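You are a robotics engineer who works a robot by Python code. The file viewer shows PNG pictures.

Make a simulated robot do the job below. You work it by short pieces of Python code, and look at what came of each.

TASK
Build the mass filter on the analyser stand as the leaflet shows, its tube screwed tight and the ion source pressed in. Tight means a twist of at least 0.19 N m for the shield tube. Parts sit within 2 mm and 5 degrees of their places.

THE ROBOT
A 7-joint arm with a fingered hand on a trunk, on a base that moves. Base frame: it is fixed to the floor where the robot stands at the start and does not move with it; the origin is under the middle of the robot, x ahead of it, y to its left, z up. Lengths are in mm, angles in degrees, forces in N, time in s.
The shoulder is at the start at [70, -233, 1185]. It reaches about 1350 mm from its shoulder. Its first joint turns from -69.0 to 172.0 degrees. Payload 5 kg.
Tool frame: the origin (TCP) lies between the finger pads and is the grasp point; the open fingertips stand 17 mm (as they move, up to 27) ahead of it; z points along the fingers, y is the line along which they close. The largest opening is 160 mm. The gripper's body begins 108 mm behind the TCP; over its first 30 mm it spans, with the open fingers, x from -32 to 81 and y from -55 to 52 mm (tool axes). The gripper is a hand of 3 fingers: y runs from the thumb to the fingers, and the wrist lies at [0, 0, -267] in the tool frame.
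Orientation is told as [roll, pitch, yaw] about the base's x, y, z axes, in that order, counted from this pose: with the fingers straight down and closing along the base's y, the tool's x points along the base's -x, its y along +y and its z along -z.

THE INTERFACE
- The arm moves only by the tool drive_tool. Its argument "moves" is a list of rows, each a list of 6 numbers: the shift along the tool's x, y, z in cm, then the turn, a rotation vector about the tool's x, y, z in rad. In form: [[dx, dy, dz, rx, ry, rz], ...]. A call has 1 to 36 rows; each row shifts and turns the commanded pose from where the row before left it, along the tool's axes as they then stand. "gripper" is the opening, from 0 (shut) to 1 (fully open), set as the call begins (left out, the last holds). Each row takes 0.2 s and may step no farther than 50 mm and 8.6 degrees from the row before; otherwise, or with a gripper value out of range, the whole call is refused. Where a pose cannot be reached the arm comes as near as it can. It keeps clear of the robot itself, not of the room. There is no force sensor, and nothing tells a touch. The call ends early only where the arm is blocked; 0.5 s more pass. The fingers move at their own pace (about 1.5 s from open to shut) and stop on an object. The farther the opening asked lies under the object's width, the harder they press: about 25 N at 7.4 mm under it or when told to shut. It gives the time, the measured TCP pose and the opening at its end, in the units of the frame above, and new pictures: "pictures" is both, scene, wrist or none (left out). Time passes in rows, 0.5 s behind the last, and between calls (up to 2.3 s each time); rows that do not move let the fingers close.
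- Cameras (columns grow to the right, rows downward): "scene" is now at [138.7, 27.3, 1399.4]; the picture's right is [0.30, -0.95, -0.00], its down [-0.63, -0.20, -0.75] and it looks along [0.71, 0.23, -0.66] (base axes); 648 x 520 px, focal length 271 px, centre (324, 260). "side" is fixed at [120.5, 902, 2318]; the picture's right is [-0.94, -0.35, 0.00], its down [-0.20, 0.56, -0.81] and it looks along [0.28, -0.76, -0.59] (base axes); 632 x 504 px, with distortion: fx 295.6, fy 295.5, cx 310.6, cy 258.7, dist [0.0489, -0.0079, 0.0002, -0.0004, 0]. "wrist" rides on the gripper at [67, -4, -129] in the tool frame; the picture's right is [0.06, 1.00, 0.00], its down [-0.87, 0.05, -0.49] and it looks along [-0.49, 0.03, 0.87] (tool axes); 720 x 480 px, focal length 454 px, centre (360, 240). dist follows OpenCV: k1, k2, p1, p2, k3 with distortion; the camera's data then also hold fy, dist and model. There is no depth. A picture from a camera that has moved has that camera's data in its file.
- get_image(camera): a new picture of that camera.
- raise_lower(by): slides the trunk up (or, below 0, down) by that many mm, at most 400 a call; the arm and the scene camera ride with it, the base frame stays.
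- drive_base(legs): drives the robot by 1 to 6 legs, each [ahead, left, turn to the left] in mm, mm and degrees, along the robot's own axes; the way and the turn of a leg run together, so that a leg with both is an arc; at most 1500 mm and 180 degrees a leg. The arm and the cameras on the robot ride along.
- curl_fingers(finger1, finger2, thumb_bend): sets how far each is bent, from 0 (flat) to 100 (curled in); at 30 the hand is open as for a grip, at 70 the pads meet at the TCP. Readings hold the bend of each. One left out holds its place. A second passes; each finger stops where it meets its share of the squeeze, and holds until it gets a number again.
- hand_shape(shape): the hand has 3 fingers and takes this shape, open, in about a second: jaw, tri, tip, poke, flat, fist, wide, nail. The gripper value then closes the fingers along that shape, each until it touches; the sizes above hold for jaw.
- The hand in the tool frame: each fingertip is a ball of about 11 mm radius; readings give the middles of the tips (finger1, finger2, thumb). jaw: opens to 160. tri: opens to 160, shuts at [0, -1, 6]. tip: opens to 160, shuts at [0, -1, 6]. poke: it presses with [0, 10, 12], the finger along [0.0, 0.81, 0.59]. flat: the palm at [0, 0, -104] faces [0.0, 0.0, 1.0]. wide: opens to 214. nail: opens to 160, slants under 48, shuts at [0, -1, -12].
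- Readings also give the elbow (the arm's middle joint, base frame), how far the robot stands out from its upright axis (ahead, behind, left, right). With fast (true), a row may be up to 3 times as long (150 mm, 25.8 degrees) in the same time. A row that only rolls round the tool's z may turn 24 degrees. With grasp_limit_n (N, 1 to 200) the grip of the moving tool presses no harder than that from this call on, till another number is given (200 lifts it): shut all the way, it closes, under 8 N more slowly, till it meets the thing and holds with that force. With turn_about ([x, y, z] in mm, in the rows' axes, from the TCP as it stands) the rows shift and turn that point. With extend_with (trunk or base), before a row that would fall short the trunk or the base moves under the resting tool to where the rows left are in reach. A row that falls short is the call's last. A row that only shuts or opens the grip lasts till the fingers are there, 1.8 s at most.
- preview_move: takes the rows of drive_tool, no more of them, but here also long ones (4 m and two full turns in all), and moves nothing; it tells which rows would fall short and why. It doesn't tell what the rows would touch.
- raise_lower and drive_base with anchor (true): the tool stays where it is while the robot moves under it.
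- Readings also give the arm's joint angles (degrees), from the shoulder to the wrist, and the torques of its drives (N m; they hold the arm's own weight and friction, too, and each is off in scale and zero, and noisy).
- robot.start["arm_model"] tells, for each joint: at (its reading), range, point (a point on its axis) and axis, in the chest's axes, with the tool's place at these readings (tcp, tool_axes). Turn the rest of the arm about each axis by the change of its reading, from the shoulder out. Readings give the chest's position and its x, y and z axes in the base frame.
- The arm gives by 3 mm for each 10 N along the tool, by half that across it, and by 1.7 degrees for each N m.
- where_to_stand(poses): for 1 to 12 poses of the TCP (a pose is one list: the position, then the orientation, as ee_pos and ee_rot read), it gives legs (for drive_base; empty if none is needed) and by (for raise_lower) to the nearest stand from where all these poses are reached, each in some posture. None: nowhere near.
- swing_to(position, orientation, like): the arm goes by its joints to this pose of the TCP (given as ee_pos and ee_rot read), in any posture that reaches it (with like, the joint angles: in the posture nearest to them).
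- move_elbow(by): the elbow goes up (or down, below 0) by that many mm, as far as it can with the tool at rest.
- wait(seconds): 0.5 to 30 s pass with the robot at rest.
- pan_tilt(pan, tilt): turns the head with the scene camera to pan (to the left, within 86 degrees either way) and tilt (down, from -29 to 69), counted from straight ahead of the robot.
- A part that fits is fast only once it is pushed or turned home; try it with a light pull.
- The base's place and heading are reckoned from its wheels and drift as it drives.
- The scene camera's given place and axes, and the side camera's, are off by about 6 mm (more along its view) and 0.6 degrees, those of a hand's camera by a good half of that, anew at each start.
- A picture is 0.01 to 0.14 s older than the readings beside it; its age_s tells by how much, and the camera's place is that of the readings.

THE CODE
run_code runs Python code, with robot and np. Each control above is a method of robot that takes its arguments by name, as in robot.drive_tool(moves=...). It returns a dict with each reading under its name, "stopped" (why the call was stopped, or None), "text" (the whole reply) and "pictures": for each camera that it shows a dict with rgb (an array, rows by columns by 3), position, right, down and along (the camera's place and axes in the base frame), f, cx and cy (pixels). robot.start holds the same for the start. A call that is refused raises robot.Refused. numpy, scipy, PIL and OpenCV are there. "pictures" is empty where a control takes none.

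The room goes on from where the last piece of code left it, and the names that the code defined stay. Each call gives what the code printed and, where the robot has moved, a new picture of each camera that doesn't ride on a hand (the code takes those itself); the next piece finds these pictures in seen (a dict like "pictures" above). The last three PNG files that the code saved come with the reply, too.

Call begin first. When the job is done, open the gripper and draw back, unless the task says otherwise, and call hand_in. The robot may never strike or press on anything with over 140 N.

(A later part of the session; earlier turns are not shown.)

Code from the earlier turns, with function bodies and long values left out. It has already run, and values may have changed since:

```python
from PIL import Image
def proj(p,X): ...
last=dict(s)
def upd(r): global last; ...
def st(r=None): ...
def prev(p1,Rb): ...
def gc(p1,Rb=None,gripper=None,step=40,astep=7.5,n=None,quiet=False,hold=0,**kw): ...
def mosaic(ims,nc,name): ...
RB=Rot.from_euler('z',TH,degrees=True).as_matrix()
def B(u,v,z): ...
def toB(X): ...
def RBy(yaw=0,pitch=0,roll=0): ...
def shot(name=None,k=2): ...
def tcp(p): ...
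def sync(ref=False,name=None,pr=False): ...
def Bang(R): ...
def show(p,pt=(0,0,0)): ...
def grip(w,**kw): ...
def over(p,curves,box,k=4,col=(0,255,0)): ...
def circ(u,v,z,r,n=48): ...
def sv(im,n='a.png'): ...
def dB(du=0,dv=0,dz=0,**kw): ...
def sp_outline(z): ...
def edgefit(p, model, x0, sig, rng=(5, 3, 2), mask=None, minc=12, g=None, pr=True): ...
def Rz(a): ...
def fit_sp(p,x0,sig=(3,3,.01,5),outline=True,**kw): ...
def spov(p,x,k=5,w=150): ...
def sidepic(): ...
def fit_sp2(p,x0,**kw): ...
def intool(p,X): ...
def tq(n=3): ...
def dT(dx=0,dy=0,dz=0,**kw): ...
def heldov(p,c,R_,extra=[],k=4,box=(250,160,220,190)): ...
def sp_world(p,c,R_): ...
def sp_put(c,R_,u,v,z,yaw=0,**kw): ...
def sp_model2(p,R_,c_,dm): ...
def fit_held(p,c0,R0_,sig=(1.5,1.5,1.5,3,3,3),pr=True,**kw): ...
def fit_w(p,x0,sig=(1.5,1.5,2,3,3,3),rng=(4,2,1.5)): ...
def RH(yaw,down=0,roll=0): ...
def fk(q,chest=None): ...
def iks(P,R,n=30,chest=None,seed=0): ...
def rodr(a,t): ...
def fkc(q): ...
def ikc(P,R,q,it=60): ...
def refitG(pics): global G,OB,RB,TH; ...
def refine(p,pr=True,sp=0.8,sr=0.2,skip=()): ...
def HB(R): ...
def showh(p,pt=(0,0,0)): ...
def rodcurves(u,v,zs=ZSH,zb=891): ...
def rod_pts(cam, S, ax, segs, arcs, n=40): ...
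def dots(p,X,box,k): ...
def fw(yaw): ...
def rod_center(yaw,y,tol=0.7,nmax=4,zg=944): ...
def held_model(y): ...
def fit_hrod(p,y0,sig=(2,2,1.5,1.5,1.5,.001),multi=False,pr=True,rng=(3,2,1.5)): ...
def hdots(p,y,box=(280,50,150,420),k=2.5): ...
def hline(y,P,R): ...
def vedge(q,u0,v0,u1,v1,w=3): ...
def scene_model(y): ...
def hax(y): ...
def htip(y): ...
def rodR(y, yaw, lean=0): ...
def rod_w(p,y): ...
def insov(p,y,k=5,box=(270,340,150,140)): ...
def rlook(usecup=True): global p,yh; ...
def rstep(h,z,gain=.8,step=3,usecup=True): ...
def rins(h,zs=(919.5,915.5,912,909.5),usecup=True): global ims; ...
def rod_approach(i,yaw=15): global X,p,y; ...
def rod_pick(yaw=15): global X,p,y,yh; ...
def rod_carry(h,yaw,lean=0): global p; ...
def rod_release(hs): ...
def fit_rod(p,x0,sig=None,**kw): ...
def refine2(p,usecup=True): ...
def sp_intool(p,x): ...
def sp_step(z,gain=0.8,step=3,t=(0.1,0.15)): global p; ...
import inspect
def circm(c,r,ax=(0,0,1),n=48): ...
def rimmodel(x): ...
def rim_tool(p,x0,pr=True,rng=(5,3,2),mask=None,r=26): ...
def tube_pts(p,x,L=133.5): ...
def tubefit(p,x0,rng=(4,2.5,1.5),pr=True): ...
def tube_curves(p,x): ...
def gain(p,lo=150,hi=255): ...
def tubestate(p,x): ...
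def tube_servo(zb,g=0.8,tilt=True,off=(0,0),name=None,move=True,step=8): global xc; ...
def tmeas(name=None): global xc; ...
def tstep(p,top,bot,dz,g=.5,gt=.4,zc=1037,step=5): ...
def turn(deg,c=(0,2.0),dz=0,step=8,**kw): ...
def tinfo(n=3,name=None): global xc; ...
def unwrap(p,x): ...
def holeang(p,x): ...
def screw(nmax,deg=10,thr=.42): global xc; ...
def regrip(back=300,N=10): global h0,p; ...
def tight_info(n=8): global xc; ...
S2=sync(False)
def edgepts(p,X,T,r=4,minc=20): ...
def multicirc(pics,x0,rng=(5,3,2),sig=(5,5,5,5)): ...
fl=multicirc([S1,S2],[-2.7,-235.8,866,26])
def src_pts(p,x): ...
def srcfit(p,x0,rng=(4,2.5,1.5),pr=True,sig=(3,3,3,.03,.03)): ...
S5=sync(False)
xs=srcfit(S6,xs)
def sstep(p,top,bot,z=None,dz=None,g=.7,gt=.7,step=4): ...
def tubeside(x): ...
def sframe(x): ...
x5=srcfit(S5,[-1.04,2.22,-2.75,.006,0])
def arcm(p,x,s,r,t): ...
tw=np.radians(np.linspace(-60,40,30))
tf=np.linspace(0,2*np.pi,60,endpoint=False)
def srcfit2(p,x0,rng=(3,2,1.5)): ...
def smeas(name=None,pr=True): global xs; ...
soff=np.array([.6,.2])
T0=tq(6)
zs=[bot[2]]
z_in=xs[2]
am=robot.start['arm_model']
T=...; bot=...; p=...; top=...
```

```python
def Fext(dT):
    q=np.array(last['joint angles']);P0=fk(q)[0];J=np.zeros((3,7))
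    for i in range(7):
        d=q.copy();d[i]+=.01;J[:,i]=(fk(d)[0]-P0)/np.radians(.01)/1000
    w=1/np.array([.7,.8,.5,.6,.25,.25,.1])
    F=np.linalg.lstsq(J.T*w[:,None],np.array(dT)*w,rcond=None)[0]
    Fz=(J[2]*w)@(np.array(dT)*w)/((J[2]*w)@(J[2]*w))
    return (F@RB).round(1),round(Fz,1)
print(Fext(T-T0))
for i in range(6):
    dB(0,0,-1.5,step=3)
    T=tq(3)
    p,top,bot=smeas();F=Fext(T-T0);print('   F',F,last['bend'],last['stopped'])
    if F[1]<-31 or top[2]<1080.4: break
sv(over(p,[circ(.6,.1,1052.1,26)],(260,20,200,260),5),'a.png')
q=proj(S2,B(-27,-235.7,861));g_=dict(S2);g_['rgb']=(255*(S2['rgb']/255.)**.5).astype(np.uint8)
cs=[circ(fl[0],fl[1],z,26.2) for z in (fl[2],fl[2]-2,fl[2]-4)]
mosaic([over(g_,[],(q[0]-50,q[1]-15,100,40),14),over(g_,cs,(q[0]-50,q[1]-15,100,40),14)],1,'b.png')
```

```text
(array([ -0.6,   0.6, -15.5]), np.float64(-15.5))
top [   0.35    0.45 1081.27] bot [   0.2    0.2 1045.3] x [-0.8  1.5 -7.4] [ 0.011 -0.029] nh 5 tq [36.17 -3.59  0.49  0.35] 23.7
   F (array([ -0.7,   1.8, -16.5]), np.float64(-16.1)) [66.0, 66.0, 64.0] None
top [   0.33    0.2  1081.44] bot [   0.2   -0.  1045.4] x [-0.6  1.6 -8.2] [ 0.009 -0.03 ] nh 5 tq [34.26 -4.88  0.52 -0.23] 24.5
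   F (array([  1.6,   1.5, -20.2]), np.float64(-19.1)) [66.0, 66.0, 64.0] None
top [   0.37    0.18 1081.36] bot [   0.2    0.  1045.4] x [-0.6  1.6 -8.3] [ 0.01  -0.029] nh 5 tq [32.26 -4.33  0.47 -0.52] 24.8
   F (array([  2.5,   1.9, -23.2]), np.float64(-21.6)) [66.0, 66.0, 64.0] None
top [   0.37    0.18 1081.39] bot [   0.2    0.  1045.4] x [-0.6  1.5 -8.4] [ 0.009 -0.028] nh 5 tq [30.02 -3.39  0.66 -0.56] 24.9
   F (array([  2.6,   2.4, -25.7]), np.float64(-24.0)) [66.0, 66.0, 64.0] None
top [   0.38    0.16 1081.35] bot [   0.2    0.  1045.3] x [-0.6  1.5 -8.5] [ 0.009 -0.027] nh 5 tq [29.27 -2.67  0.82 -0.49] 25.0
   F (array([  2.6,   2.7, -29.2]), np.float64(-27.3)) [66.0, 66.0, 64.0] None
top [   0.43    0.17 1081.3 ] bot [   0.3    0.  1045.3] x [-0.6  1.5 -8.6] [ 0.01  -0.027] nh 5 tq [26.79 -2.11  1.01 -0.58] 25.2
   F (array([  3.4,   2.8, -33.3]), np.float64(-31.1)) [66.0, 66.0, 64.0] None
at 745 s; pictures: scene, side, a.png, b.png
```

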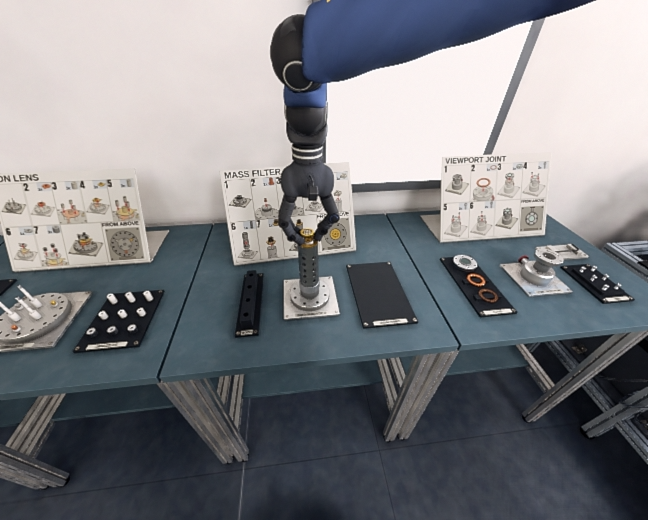

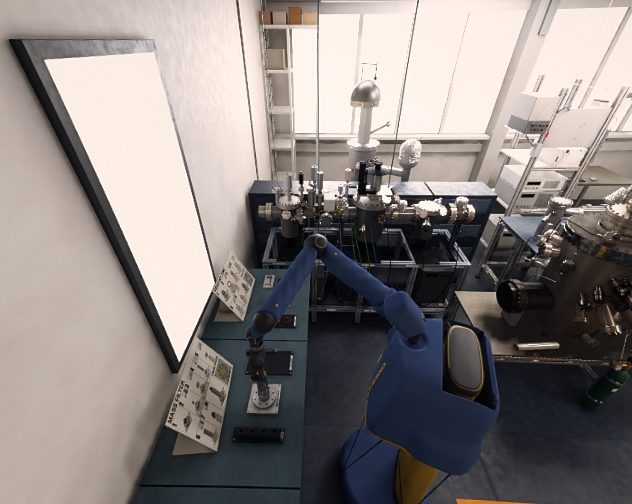

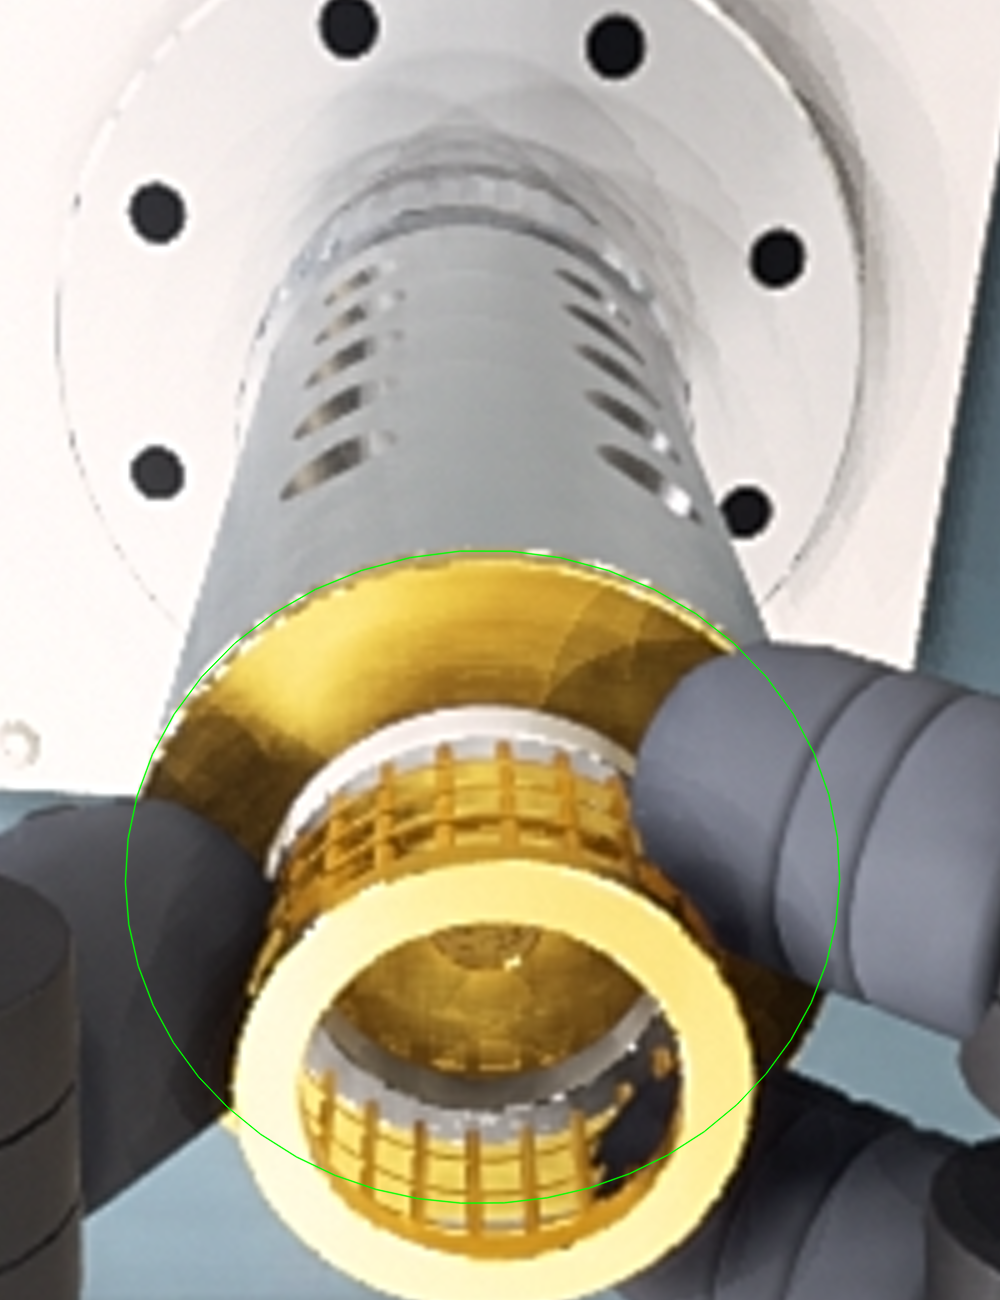

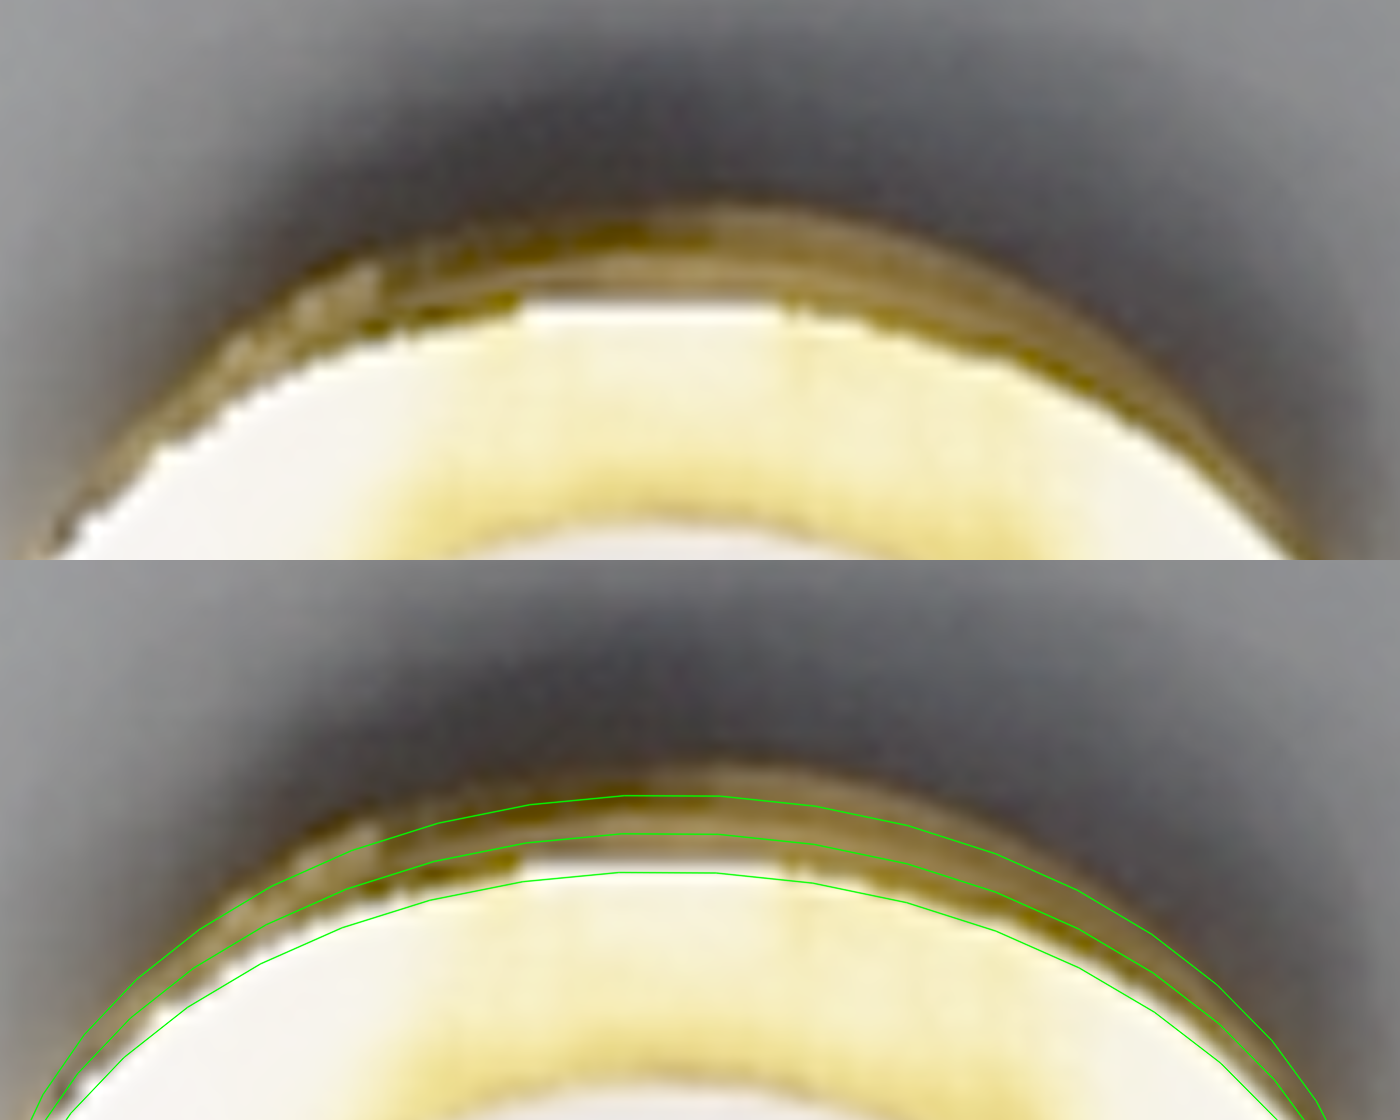

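```python
dB(0,0,6,step=2)
for i in range(10):
    dB(0,0,1.2,step=3)
    T=tq(4)
    p,top,bot=smeas();F=Fext(T-T0);print('   F',F,last['bend'],last['stopped'])
    if F[1]>3.0 or top[2]>1082.3: break
sv(over(p,[circ(.6,.1,1052.1,26)],(260,20,200,260),5),'a.png')
```

```text
top [   0.31    0.22 1081.37] bot [   0.2    0.1 1045.4] x [-0.7  1.8 -8.1] [ 0.011 -0.027] nh 5 tq [37.36 -4.78  0.38  0.42] 24.6
   F (array([ -0.9,   1.9, -14.3]), np.float64(-13.9)) [66.0, 66.0, 64.0] None
top [   0.32    0.17 1081.39] bot [   0.2    0.  1045.4] x [-0.6  1.9 -8. ] [ 0.009 -0.027] nh 5 tq [38.46 -6.29  0.44 -0.07] 24.5
   F (array([  0.8,   1.5, -12.1]), np.float64(-11.2)) [65.0, 66.0, 64.0] None
top [   0.4     0.17 1081.35] bot [   0.2    0.1 1045.4] x [-0.6  2.  -7.8] [ 0.01  -0.026] nh 5 tq [39.88 -7.13  0.32  0.01] 23.9
   F (array([ 0.9,  1.2, -9.7]), np.float64(-9.0)) [65.0, 66.0, 64.0] None
top [   1.15    0.05 1081.43] bot [   0.8   -0.1 1045.4] x [-0.5  2.1 -7.7] [ 0.009 -0.026] nh 5 tq [42.35 -7.56  0.5  -0.13] 23.5
   F (array([ 0.9,  1. , -7.6]), np.float64(-6.9)) [65.0, 65.0, 64.0] None
top [   1.14    0.11 1081.35] bot [   0.8   -0.  1045.4] x [-0.6  2.  -7.4] [ 0.01  -0.027] nh 5 tq [42.28 -7.68  0.27 -0.11] 23.5
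   F (array([ 0.9,  0.7, -5.8]), np.float64(-5.2)) [65.0, 65.0, 64.0] None
top [   0.7    -0.01 1081.27] bot [   0.5   -0.1 1045.3] x [-0.9  2.  -7. ] [ 0.009 -0.026] nh 5 tq [44.5  -6.65 -0.04  0.76] 22.8
   F (array([-1.9,  0.3, -3.3]), np.float64(-3.9)) [65.0, 65.0, 64.0] None
top [   0.64    0.   1081.48] bot [   0.4   -0.2 1045.5] x [-0.8  2.2 -6.8] [ 0.009 -0.027] nh 5 tq [45.78 -7.78  0.02  0.42] 22.7
   F (array([-1.2, -0.1, -1.4]), np.float64(-1.9)) [65.0, 65.0, 65.0] None
top [   0.56    0.04 1081.29] bot [   0.3   -0.2 1045.3] x [-0.8  2.3 -6.2] [ 0.01  -0.028] nh 5 tq [47.09 -8.17 -0.29  0.35] 22.2
   F (array([-1.1, -0.7,  1. ]), np.float64(0.4)) [65.0, 65.0, 65.0] None
top [   1.05   -0.06 1081.47] bot [   0.7   -0.2 1045.5] x [-0.7  1.9 -6.1] [ 0.009 -0.025] nh 5 tq [47.63 -8.09  0.53  0.27] 22.0
   F (array([-0.6,  1.6,  1.6]), np.float64(2.0)) [65.0, 65.0, 65.0] None
top [   1.16   -0.16 1081.28] bot [   0.8   -0.2 1045.3] x [-0.7  2.  -5.7] [ 0.009 -0.024] nh 5 tq [48.95 -9.35 -0.07  0.17] 21.7
   F (array([-0.4,  0.2,  4.5]), np.float64(4.5)) [65.0, 65.0, 65.0] None
at 765 s; pictures: scene, side, a.png
```

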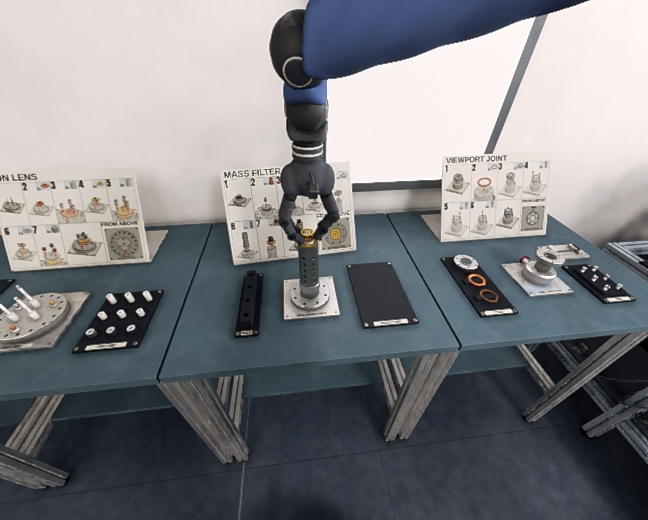

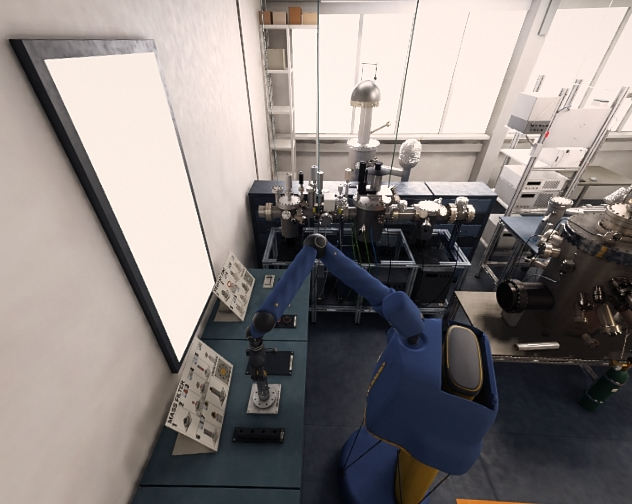

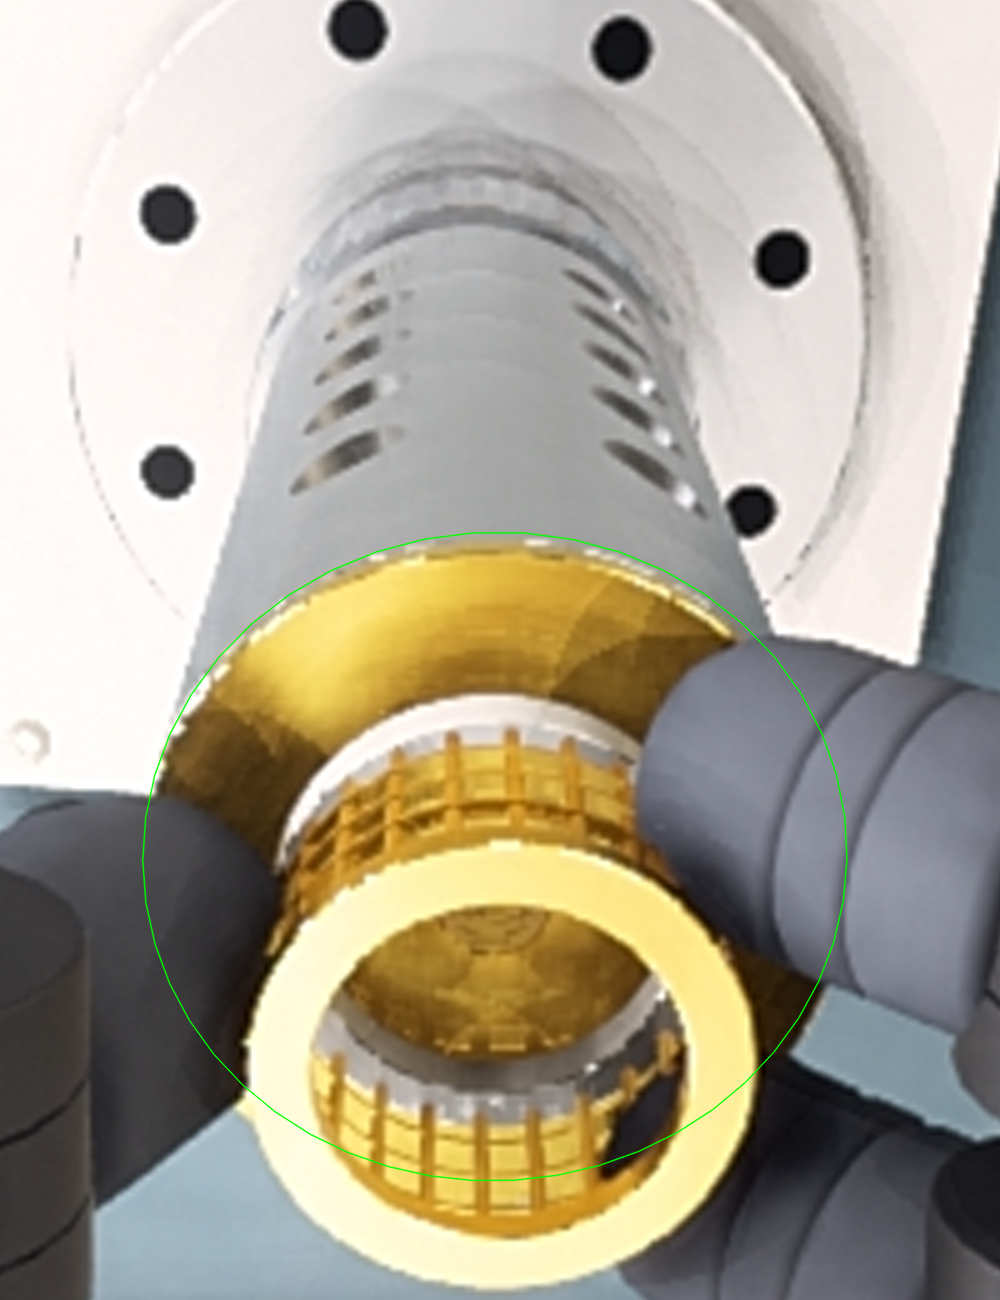

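```python
dB(0,0,-3,step=1.5)
T=tq(3);print(Fext(T-T0))
grip(70)
p,top,bot=smeas()
P,R=tcp(p);axt=R.T@(-RB[:,2]);xt=np.r_[intool(p,B(.6,.2,1052.1)),axt[0]/axt[2],axt[1]/axt[2]]
h=holeang(p,xt);print('tube angle',(Bang(R)[2]-h)%60)
sv(over(p,[],(240,0,240,300),4),'a.png')
dB(dz=60,step=10)
gc(B(-130,0,1150),RBy(0),step=20,quiet=True)
st()
p=sync(True,'b.png')
```

```text
(array([-0.5, -0.3, -2.5]), np.float64(-2.7))
  grip 69.4 [53.0, 53.0, 53.0] [[14.9, 44.8, 5.5], [-15.6, 45.0, 6.4], [-0.5, -46.5, 4.5]] None
top [   0.44    0.18 1081.25] bot [   0.3    0.1 1045.3] x [-0.9  2.2 -7.1] [ 0.008 -0.023] nh 5 tq [46.44 -8.6   0.04  0.05] 69.4
tube angle 31.312620729947188
t 771.5 pos [491.2, 191.1, 1150.3] rot [0.3, -0.2, 19.0] w 69.7 stop None 
  q [132.0, 10.9, -100.8, 116.3, -67.8, 35.2, 89.8] tq [37.99, 2.23, 15.27, -9.45, 0.04, 0.11, 0.26] bend [53.0, 53.0, 53.0]
at 771 s; pictures: scene, side, a.png, b.png
```

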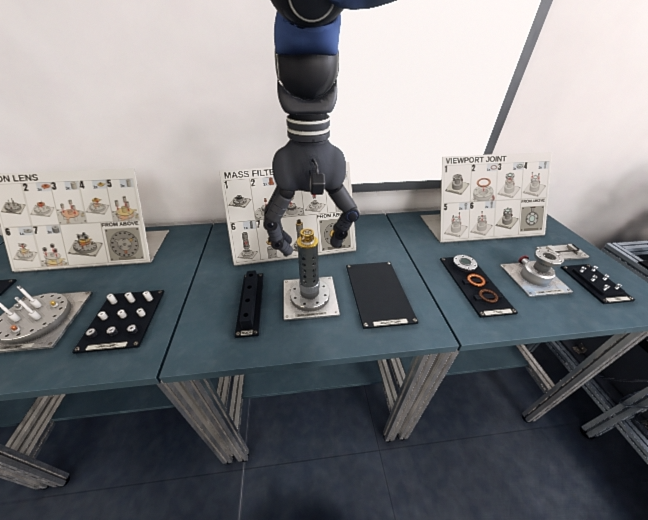

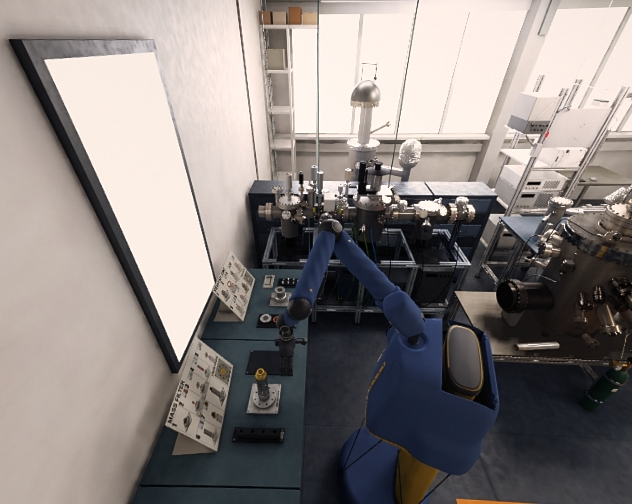

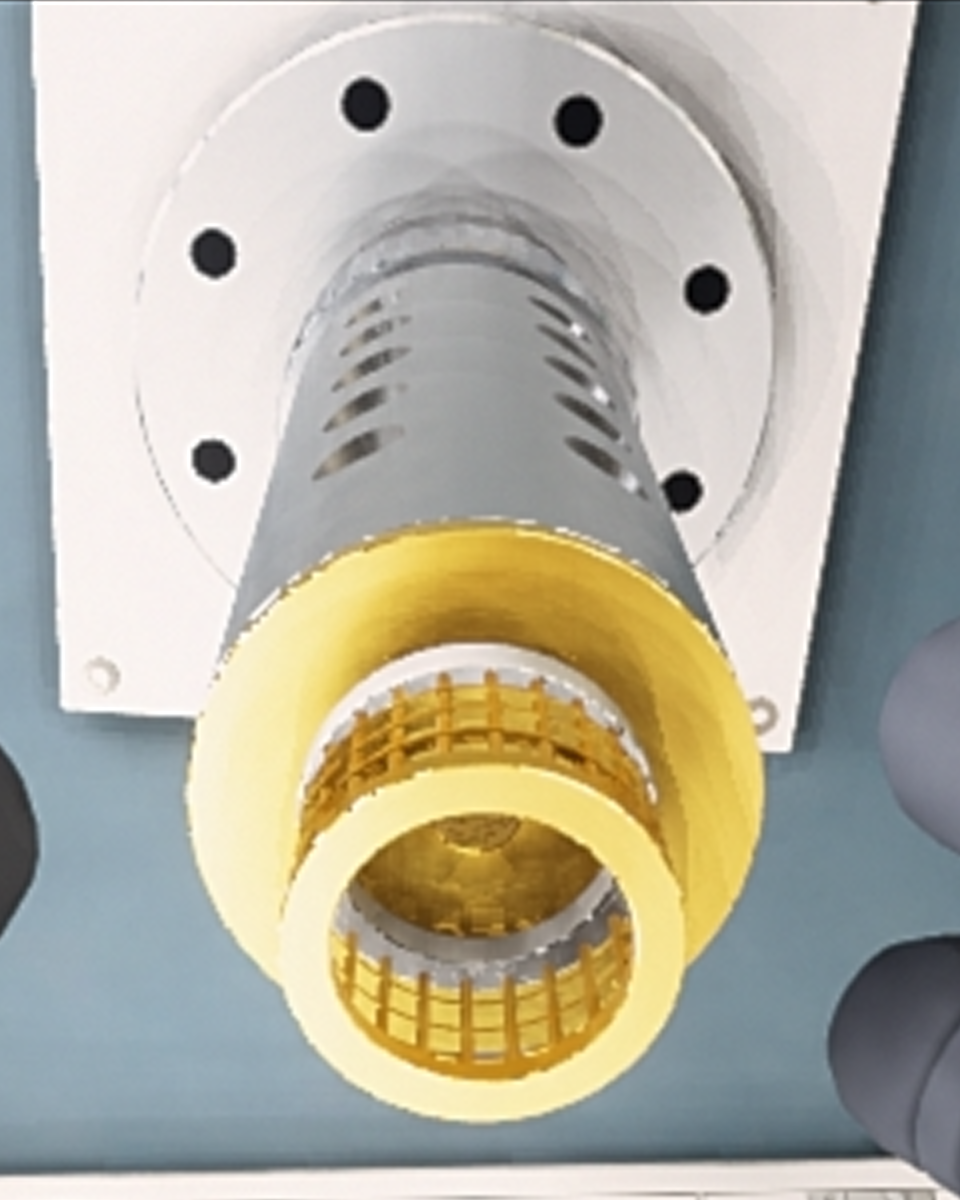

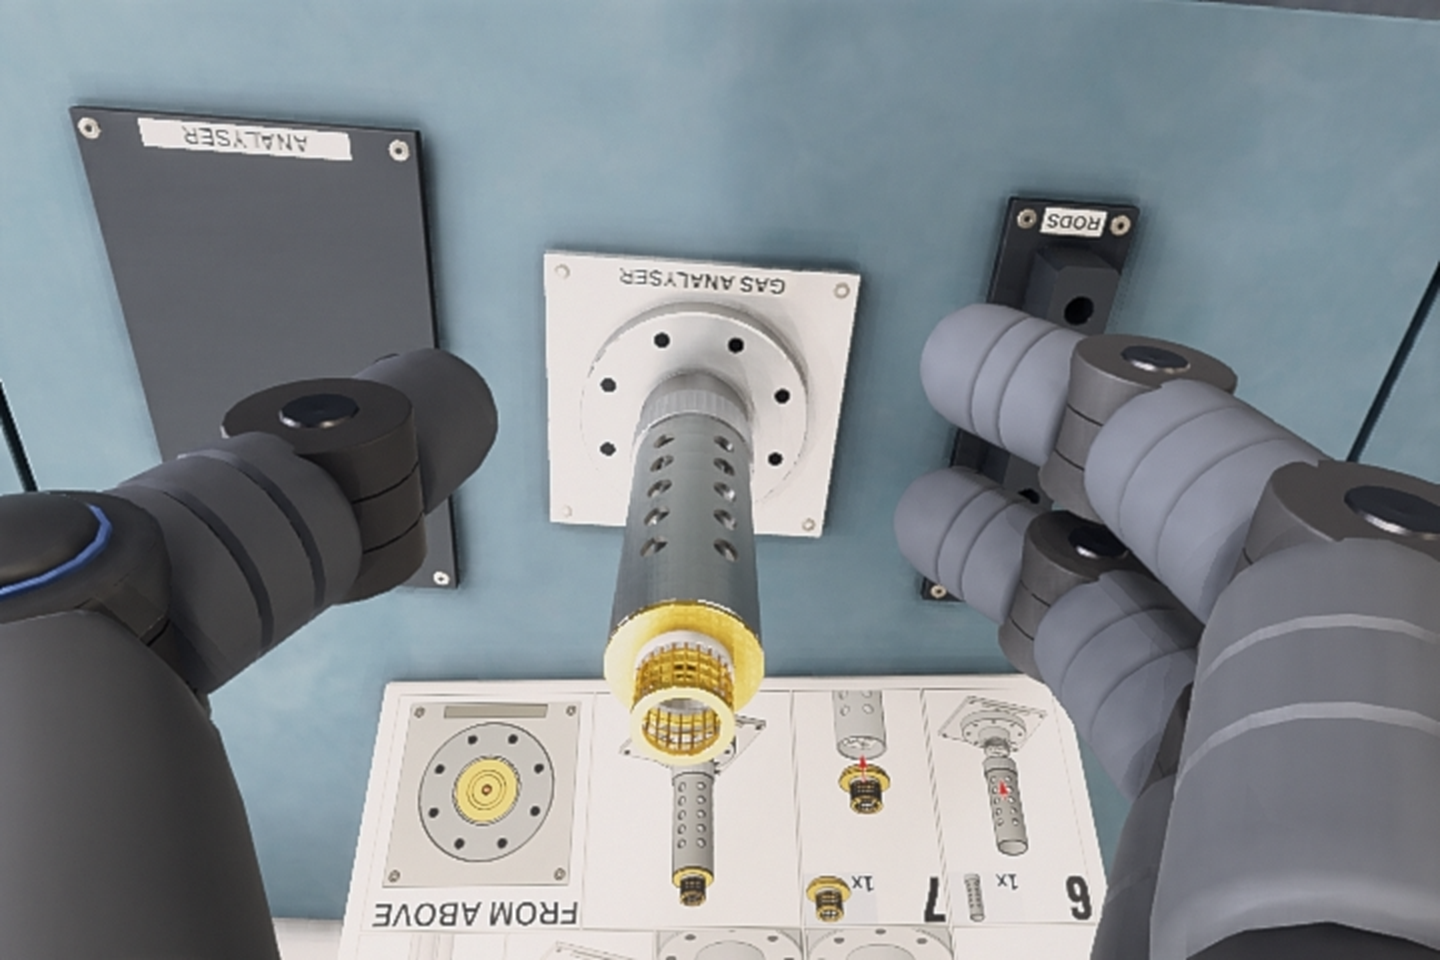

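```python
r=prev(B(-100,0,1025),RBy(0,-38))
if 'every row is in reach' in r['text']:
    gc(B(-130,0,1100),RBy(0,-38),gripper=110/160,step=15,astep=5,quiet=True)
    gc(B(-100,0,1025),RBy(0,-38),step=15,quiet=True)
    p=sync(True,pr=True);show(p)
    q=proj(p,B(0,0,1062));a=over(p,[],(q[0]-75,q[1]-60,150,120),5)
    q=proj(p,B(0,0,897));b=over(p,[],(q[0]-75,q[1]-60,150,120),5)
    mosaic([a[::-1,::-1].copy(),b[::-1,::-1].copy()],2,'a.png')
    Image.fromarray(p['rgb'][::-1,::-1].copy()).resize((1440,960),Image.LANCZOS).save('b.png')
```

```text
every row is in reach
fingertips at the last pose, as now bent (base frame): [[499.0, 241.0, 1011.0], [521.0, 249.0, 1030.0], [539.0, 158.0, 1022.0]]
  holes [2 3 4 5 6 7] r 3.79 corr [ 1.013 -0.007 -1.458 -0.108  0.166  0.215] res 0.07
  pt [-101.07    -1.537 1022.431] rpy [  0.114 -37.391   0.094] w 106.3 tq [37.58, 3.52, 13.5, -5.15, -0.85, -0.89, 0.31]
at 775 s; pictures: scene, side, a.png, b.png
```

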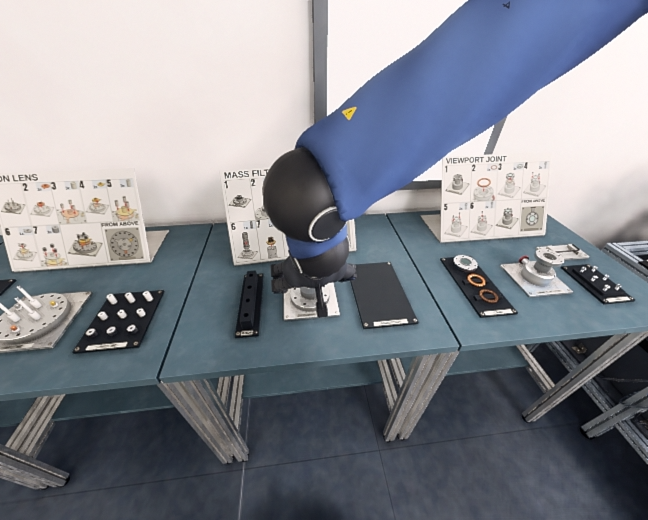

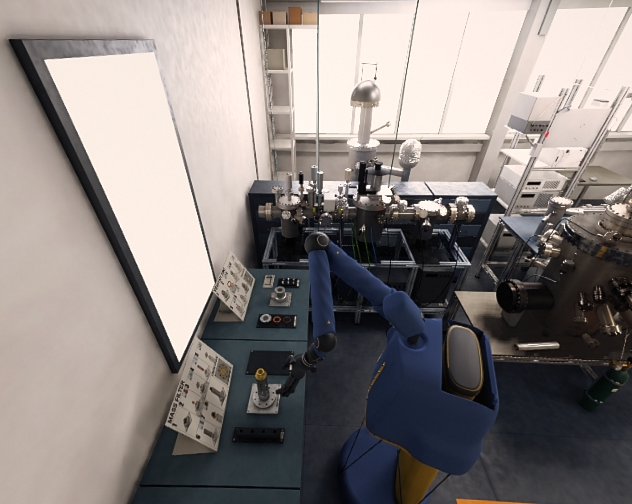

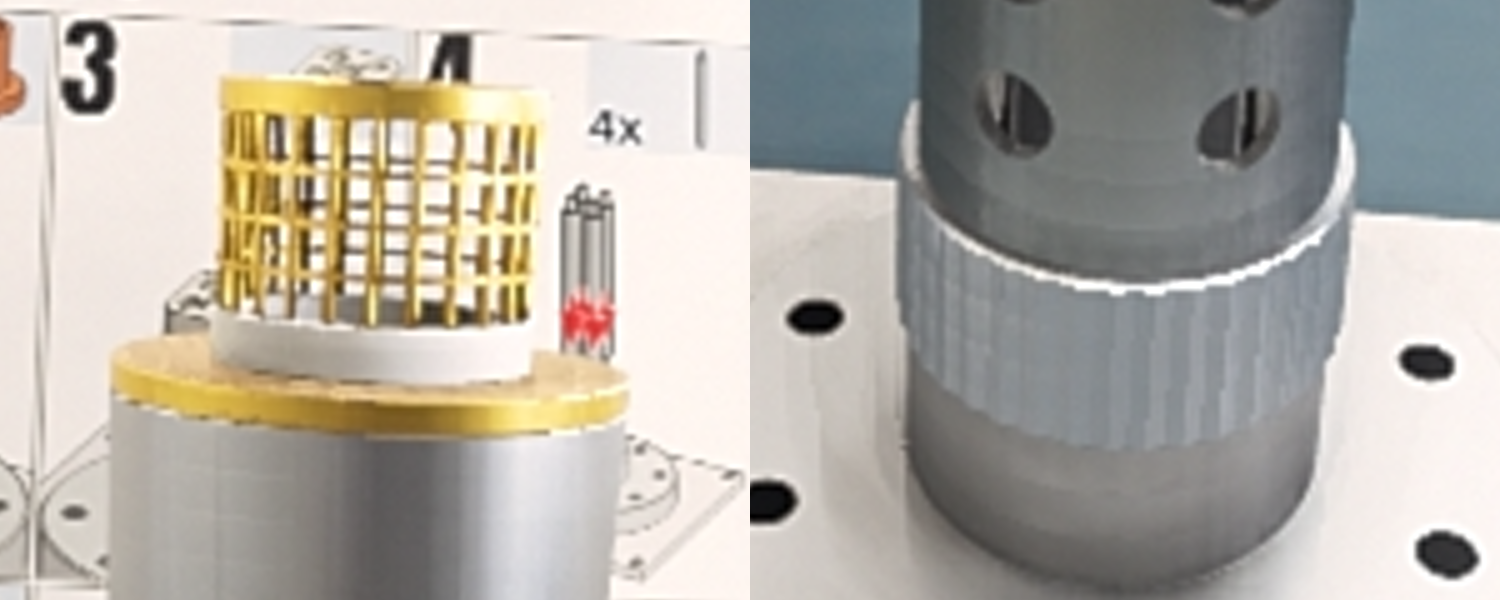

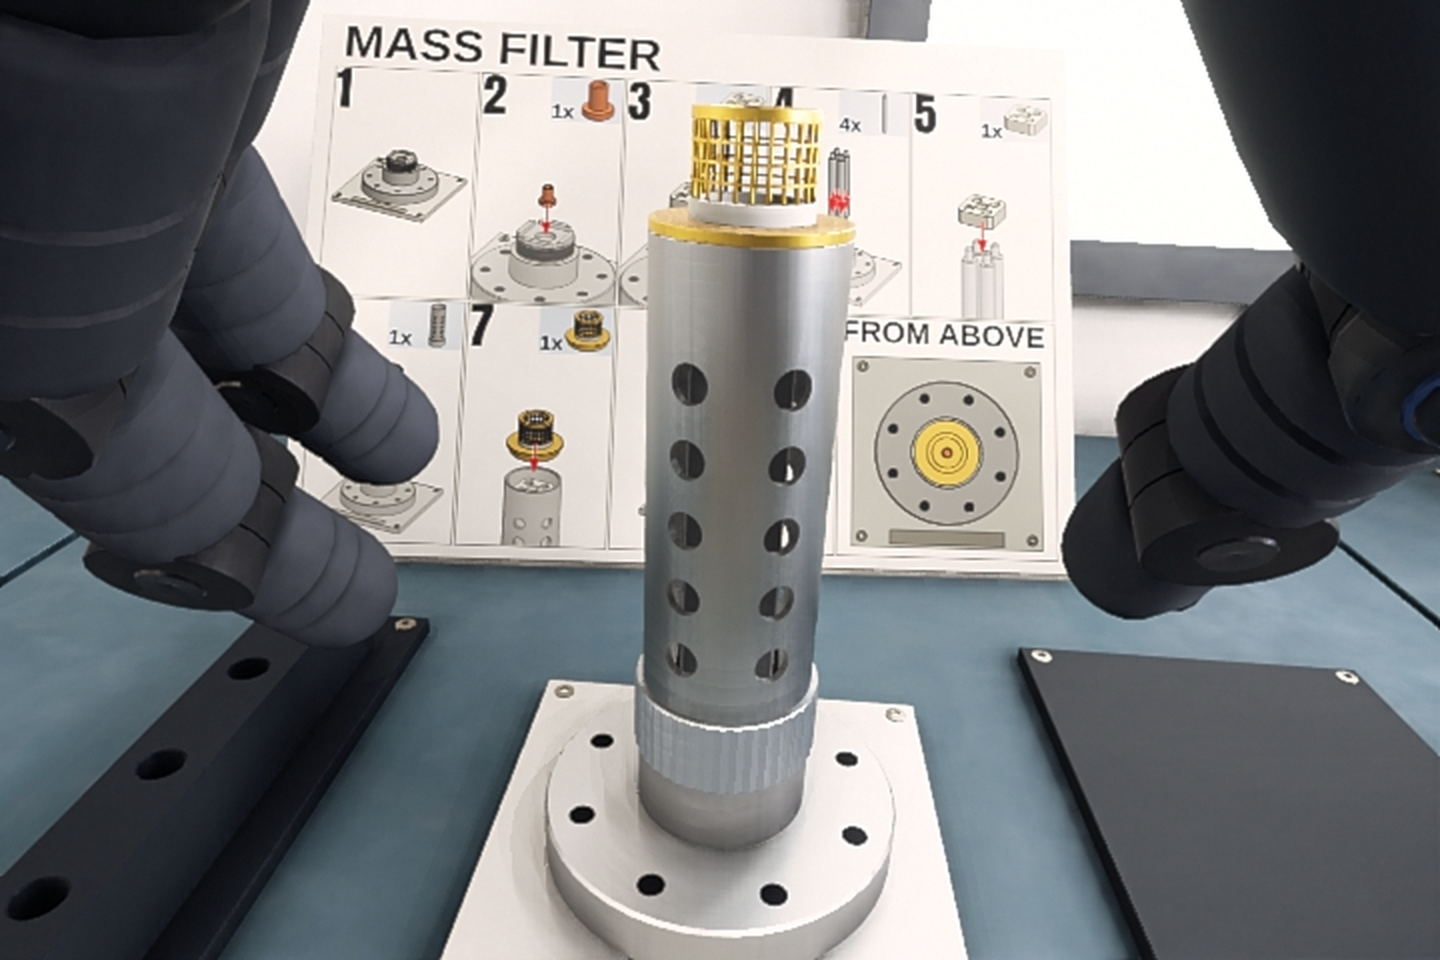

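```python
gc(B(-140,0,1110),RBy(0,-38),step=15,quiet=True)
gc(B(-160,-170,1200),RBy(0),gripper=1.0,step=20,astep=5,quiet=True)
upd(robot.wait(seconds=2));st()
p=shot('b.png')
```

```text
t 781.9 pos [516.6, 23.9, 1202.1] rot [-0.2, -0.2, 18.9] w 160.2 stop None 
  q [140.7, 26.2, -108.8, 121.4, -70.4, 40.6, 76.0] tq [34.99, -6.34, 15.07, -10.66, 0.16, 0.2, 0.17] bend [30.0, 30.0, 29.0]
at 782 s; pictures: scene, side, b.png
```

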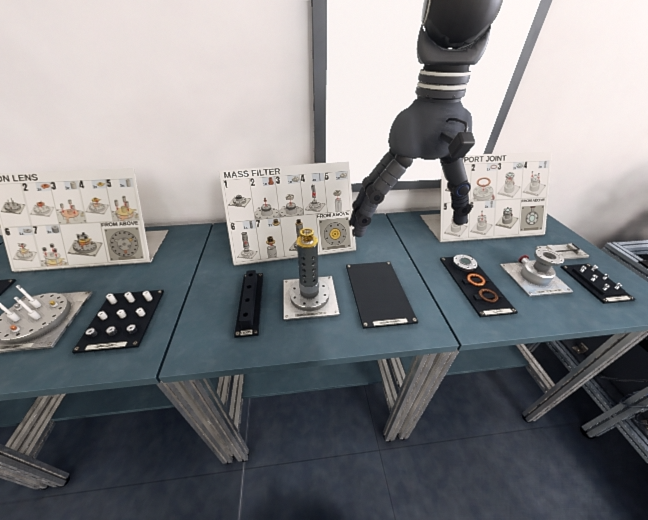

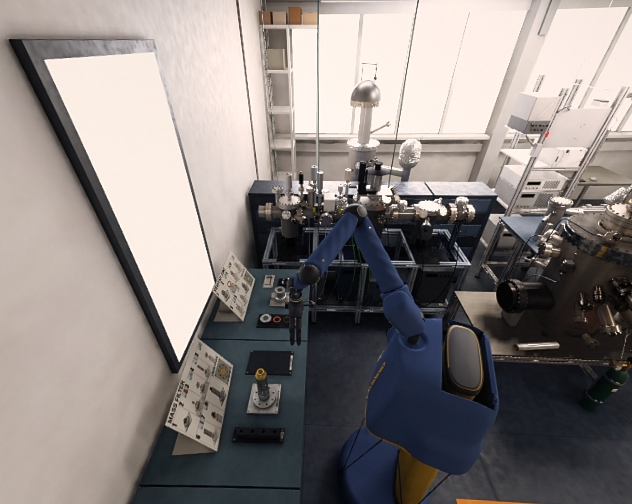

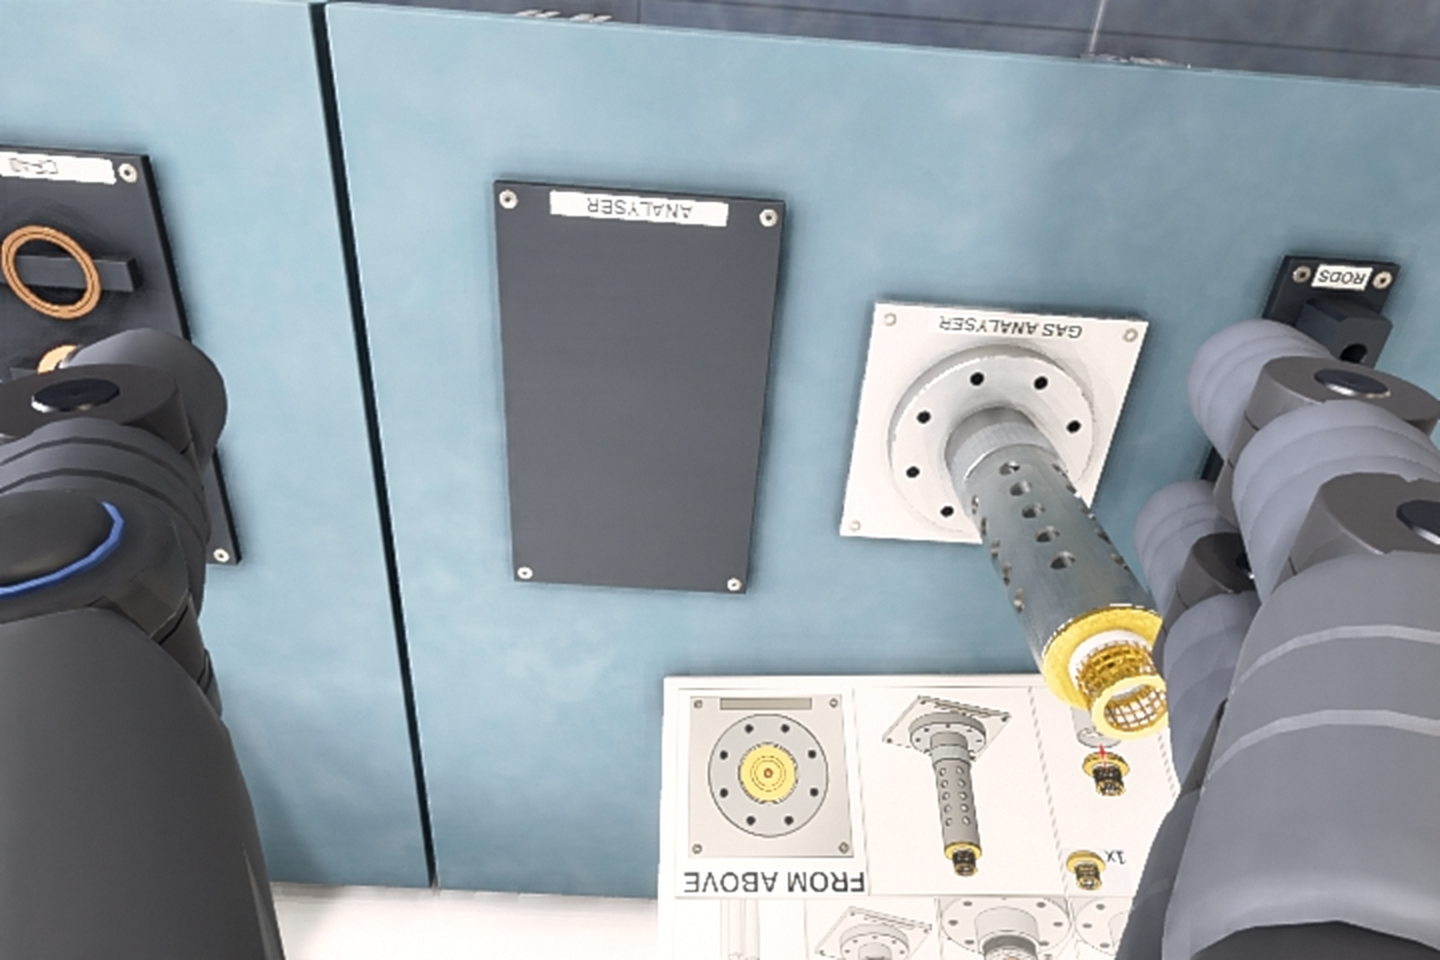

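Request:
hand_in()

```text
Handed in.
```

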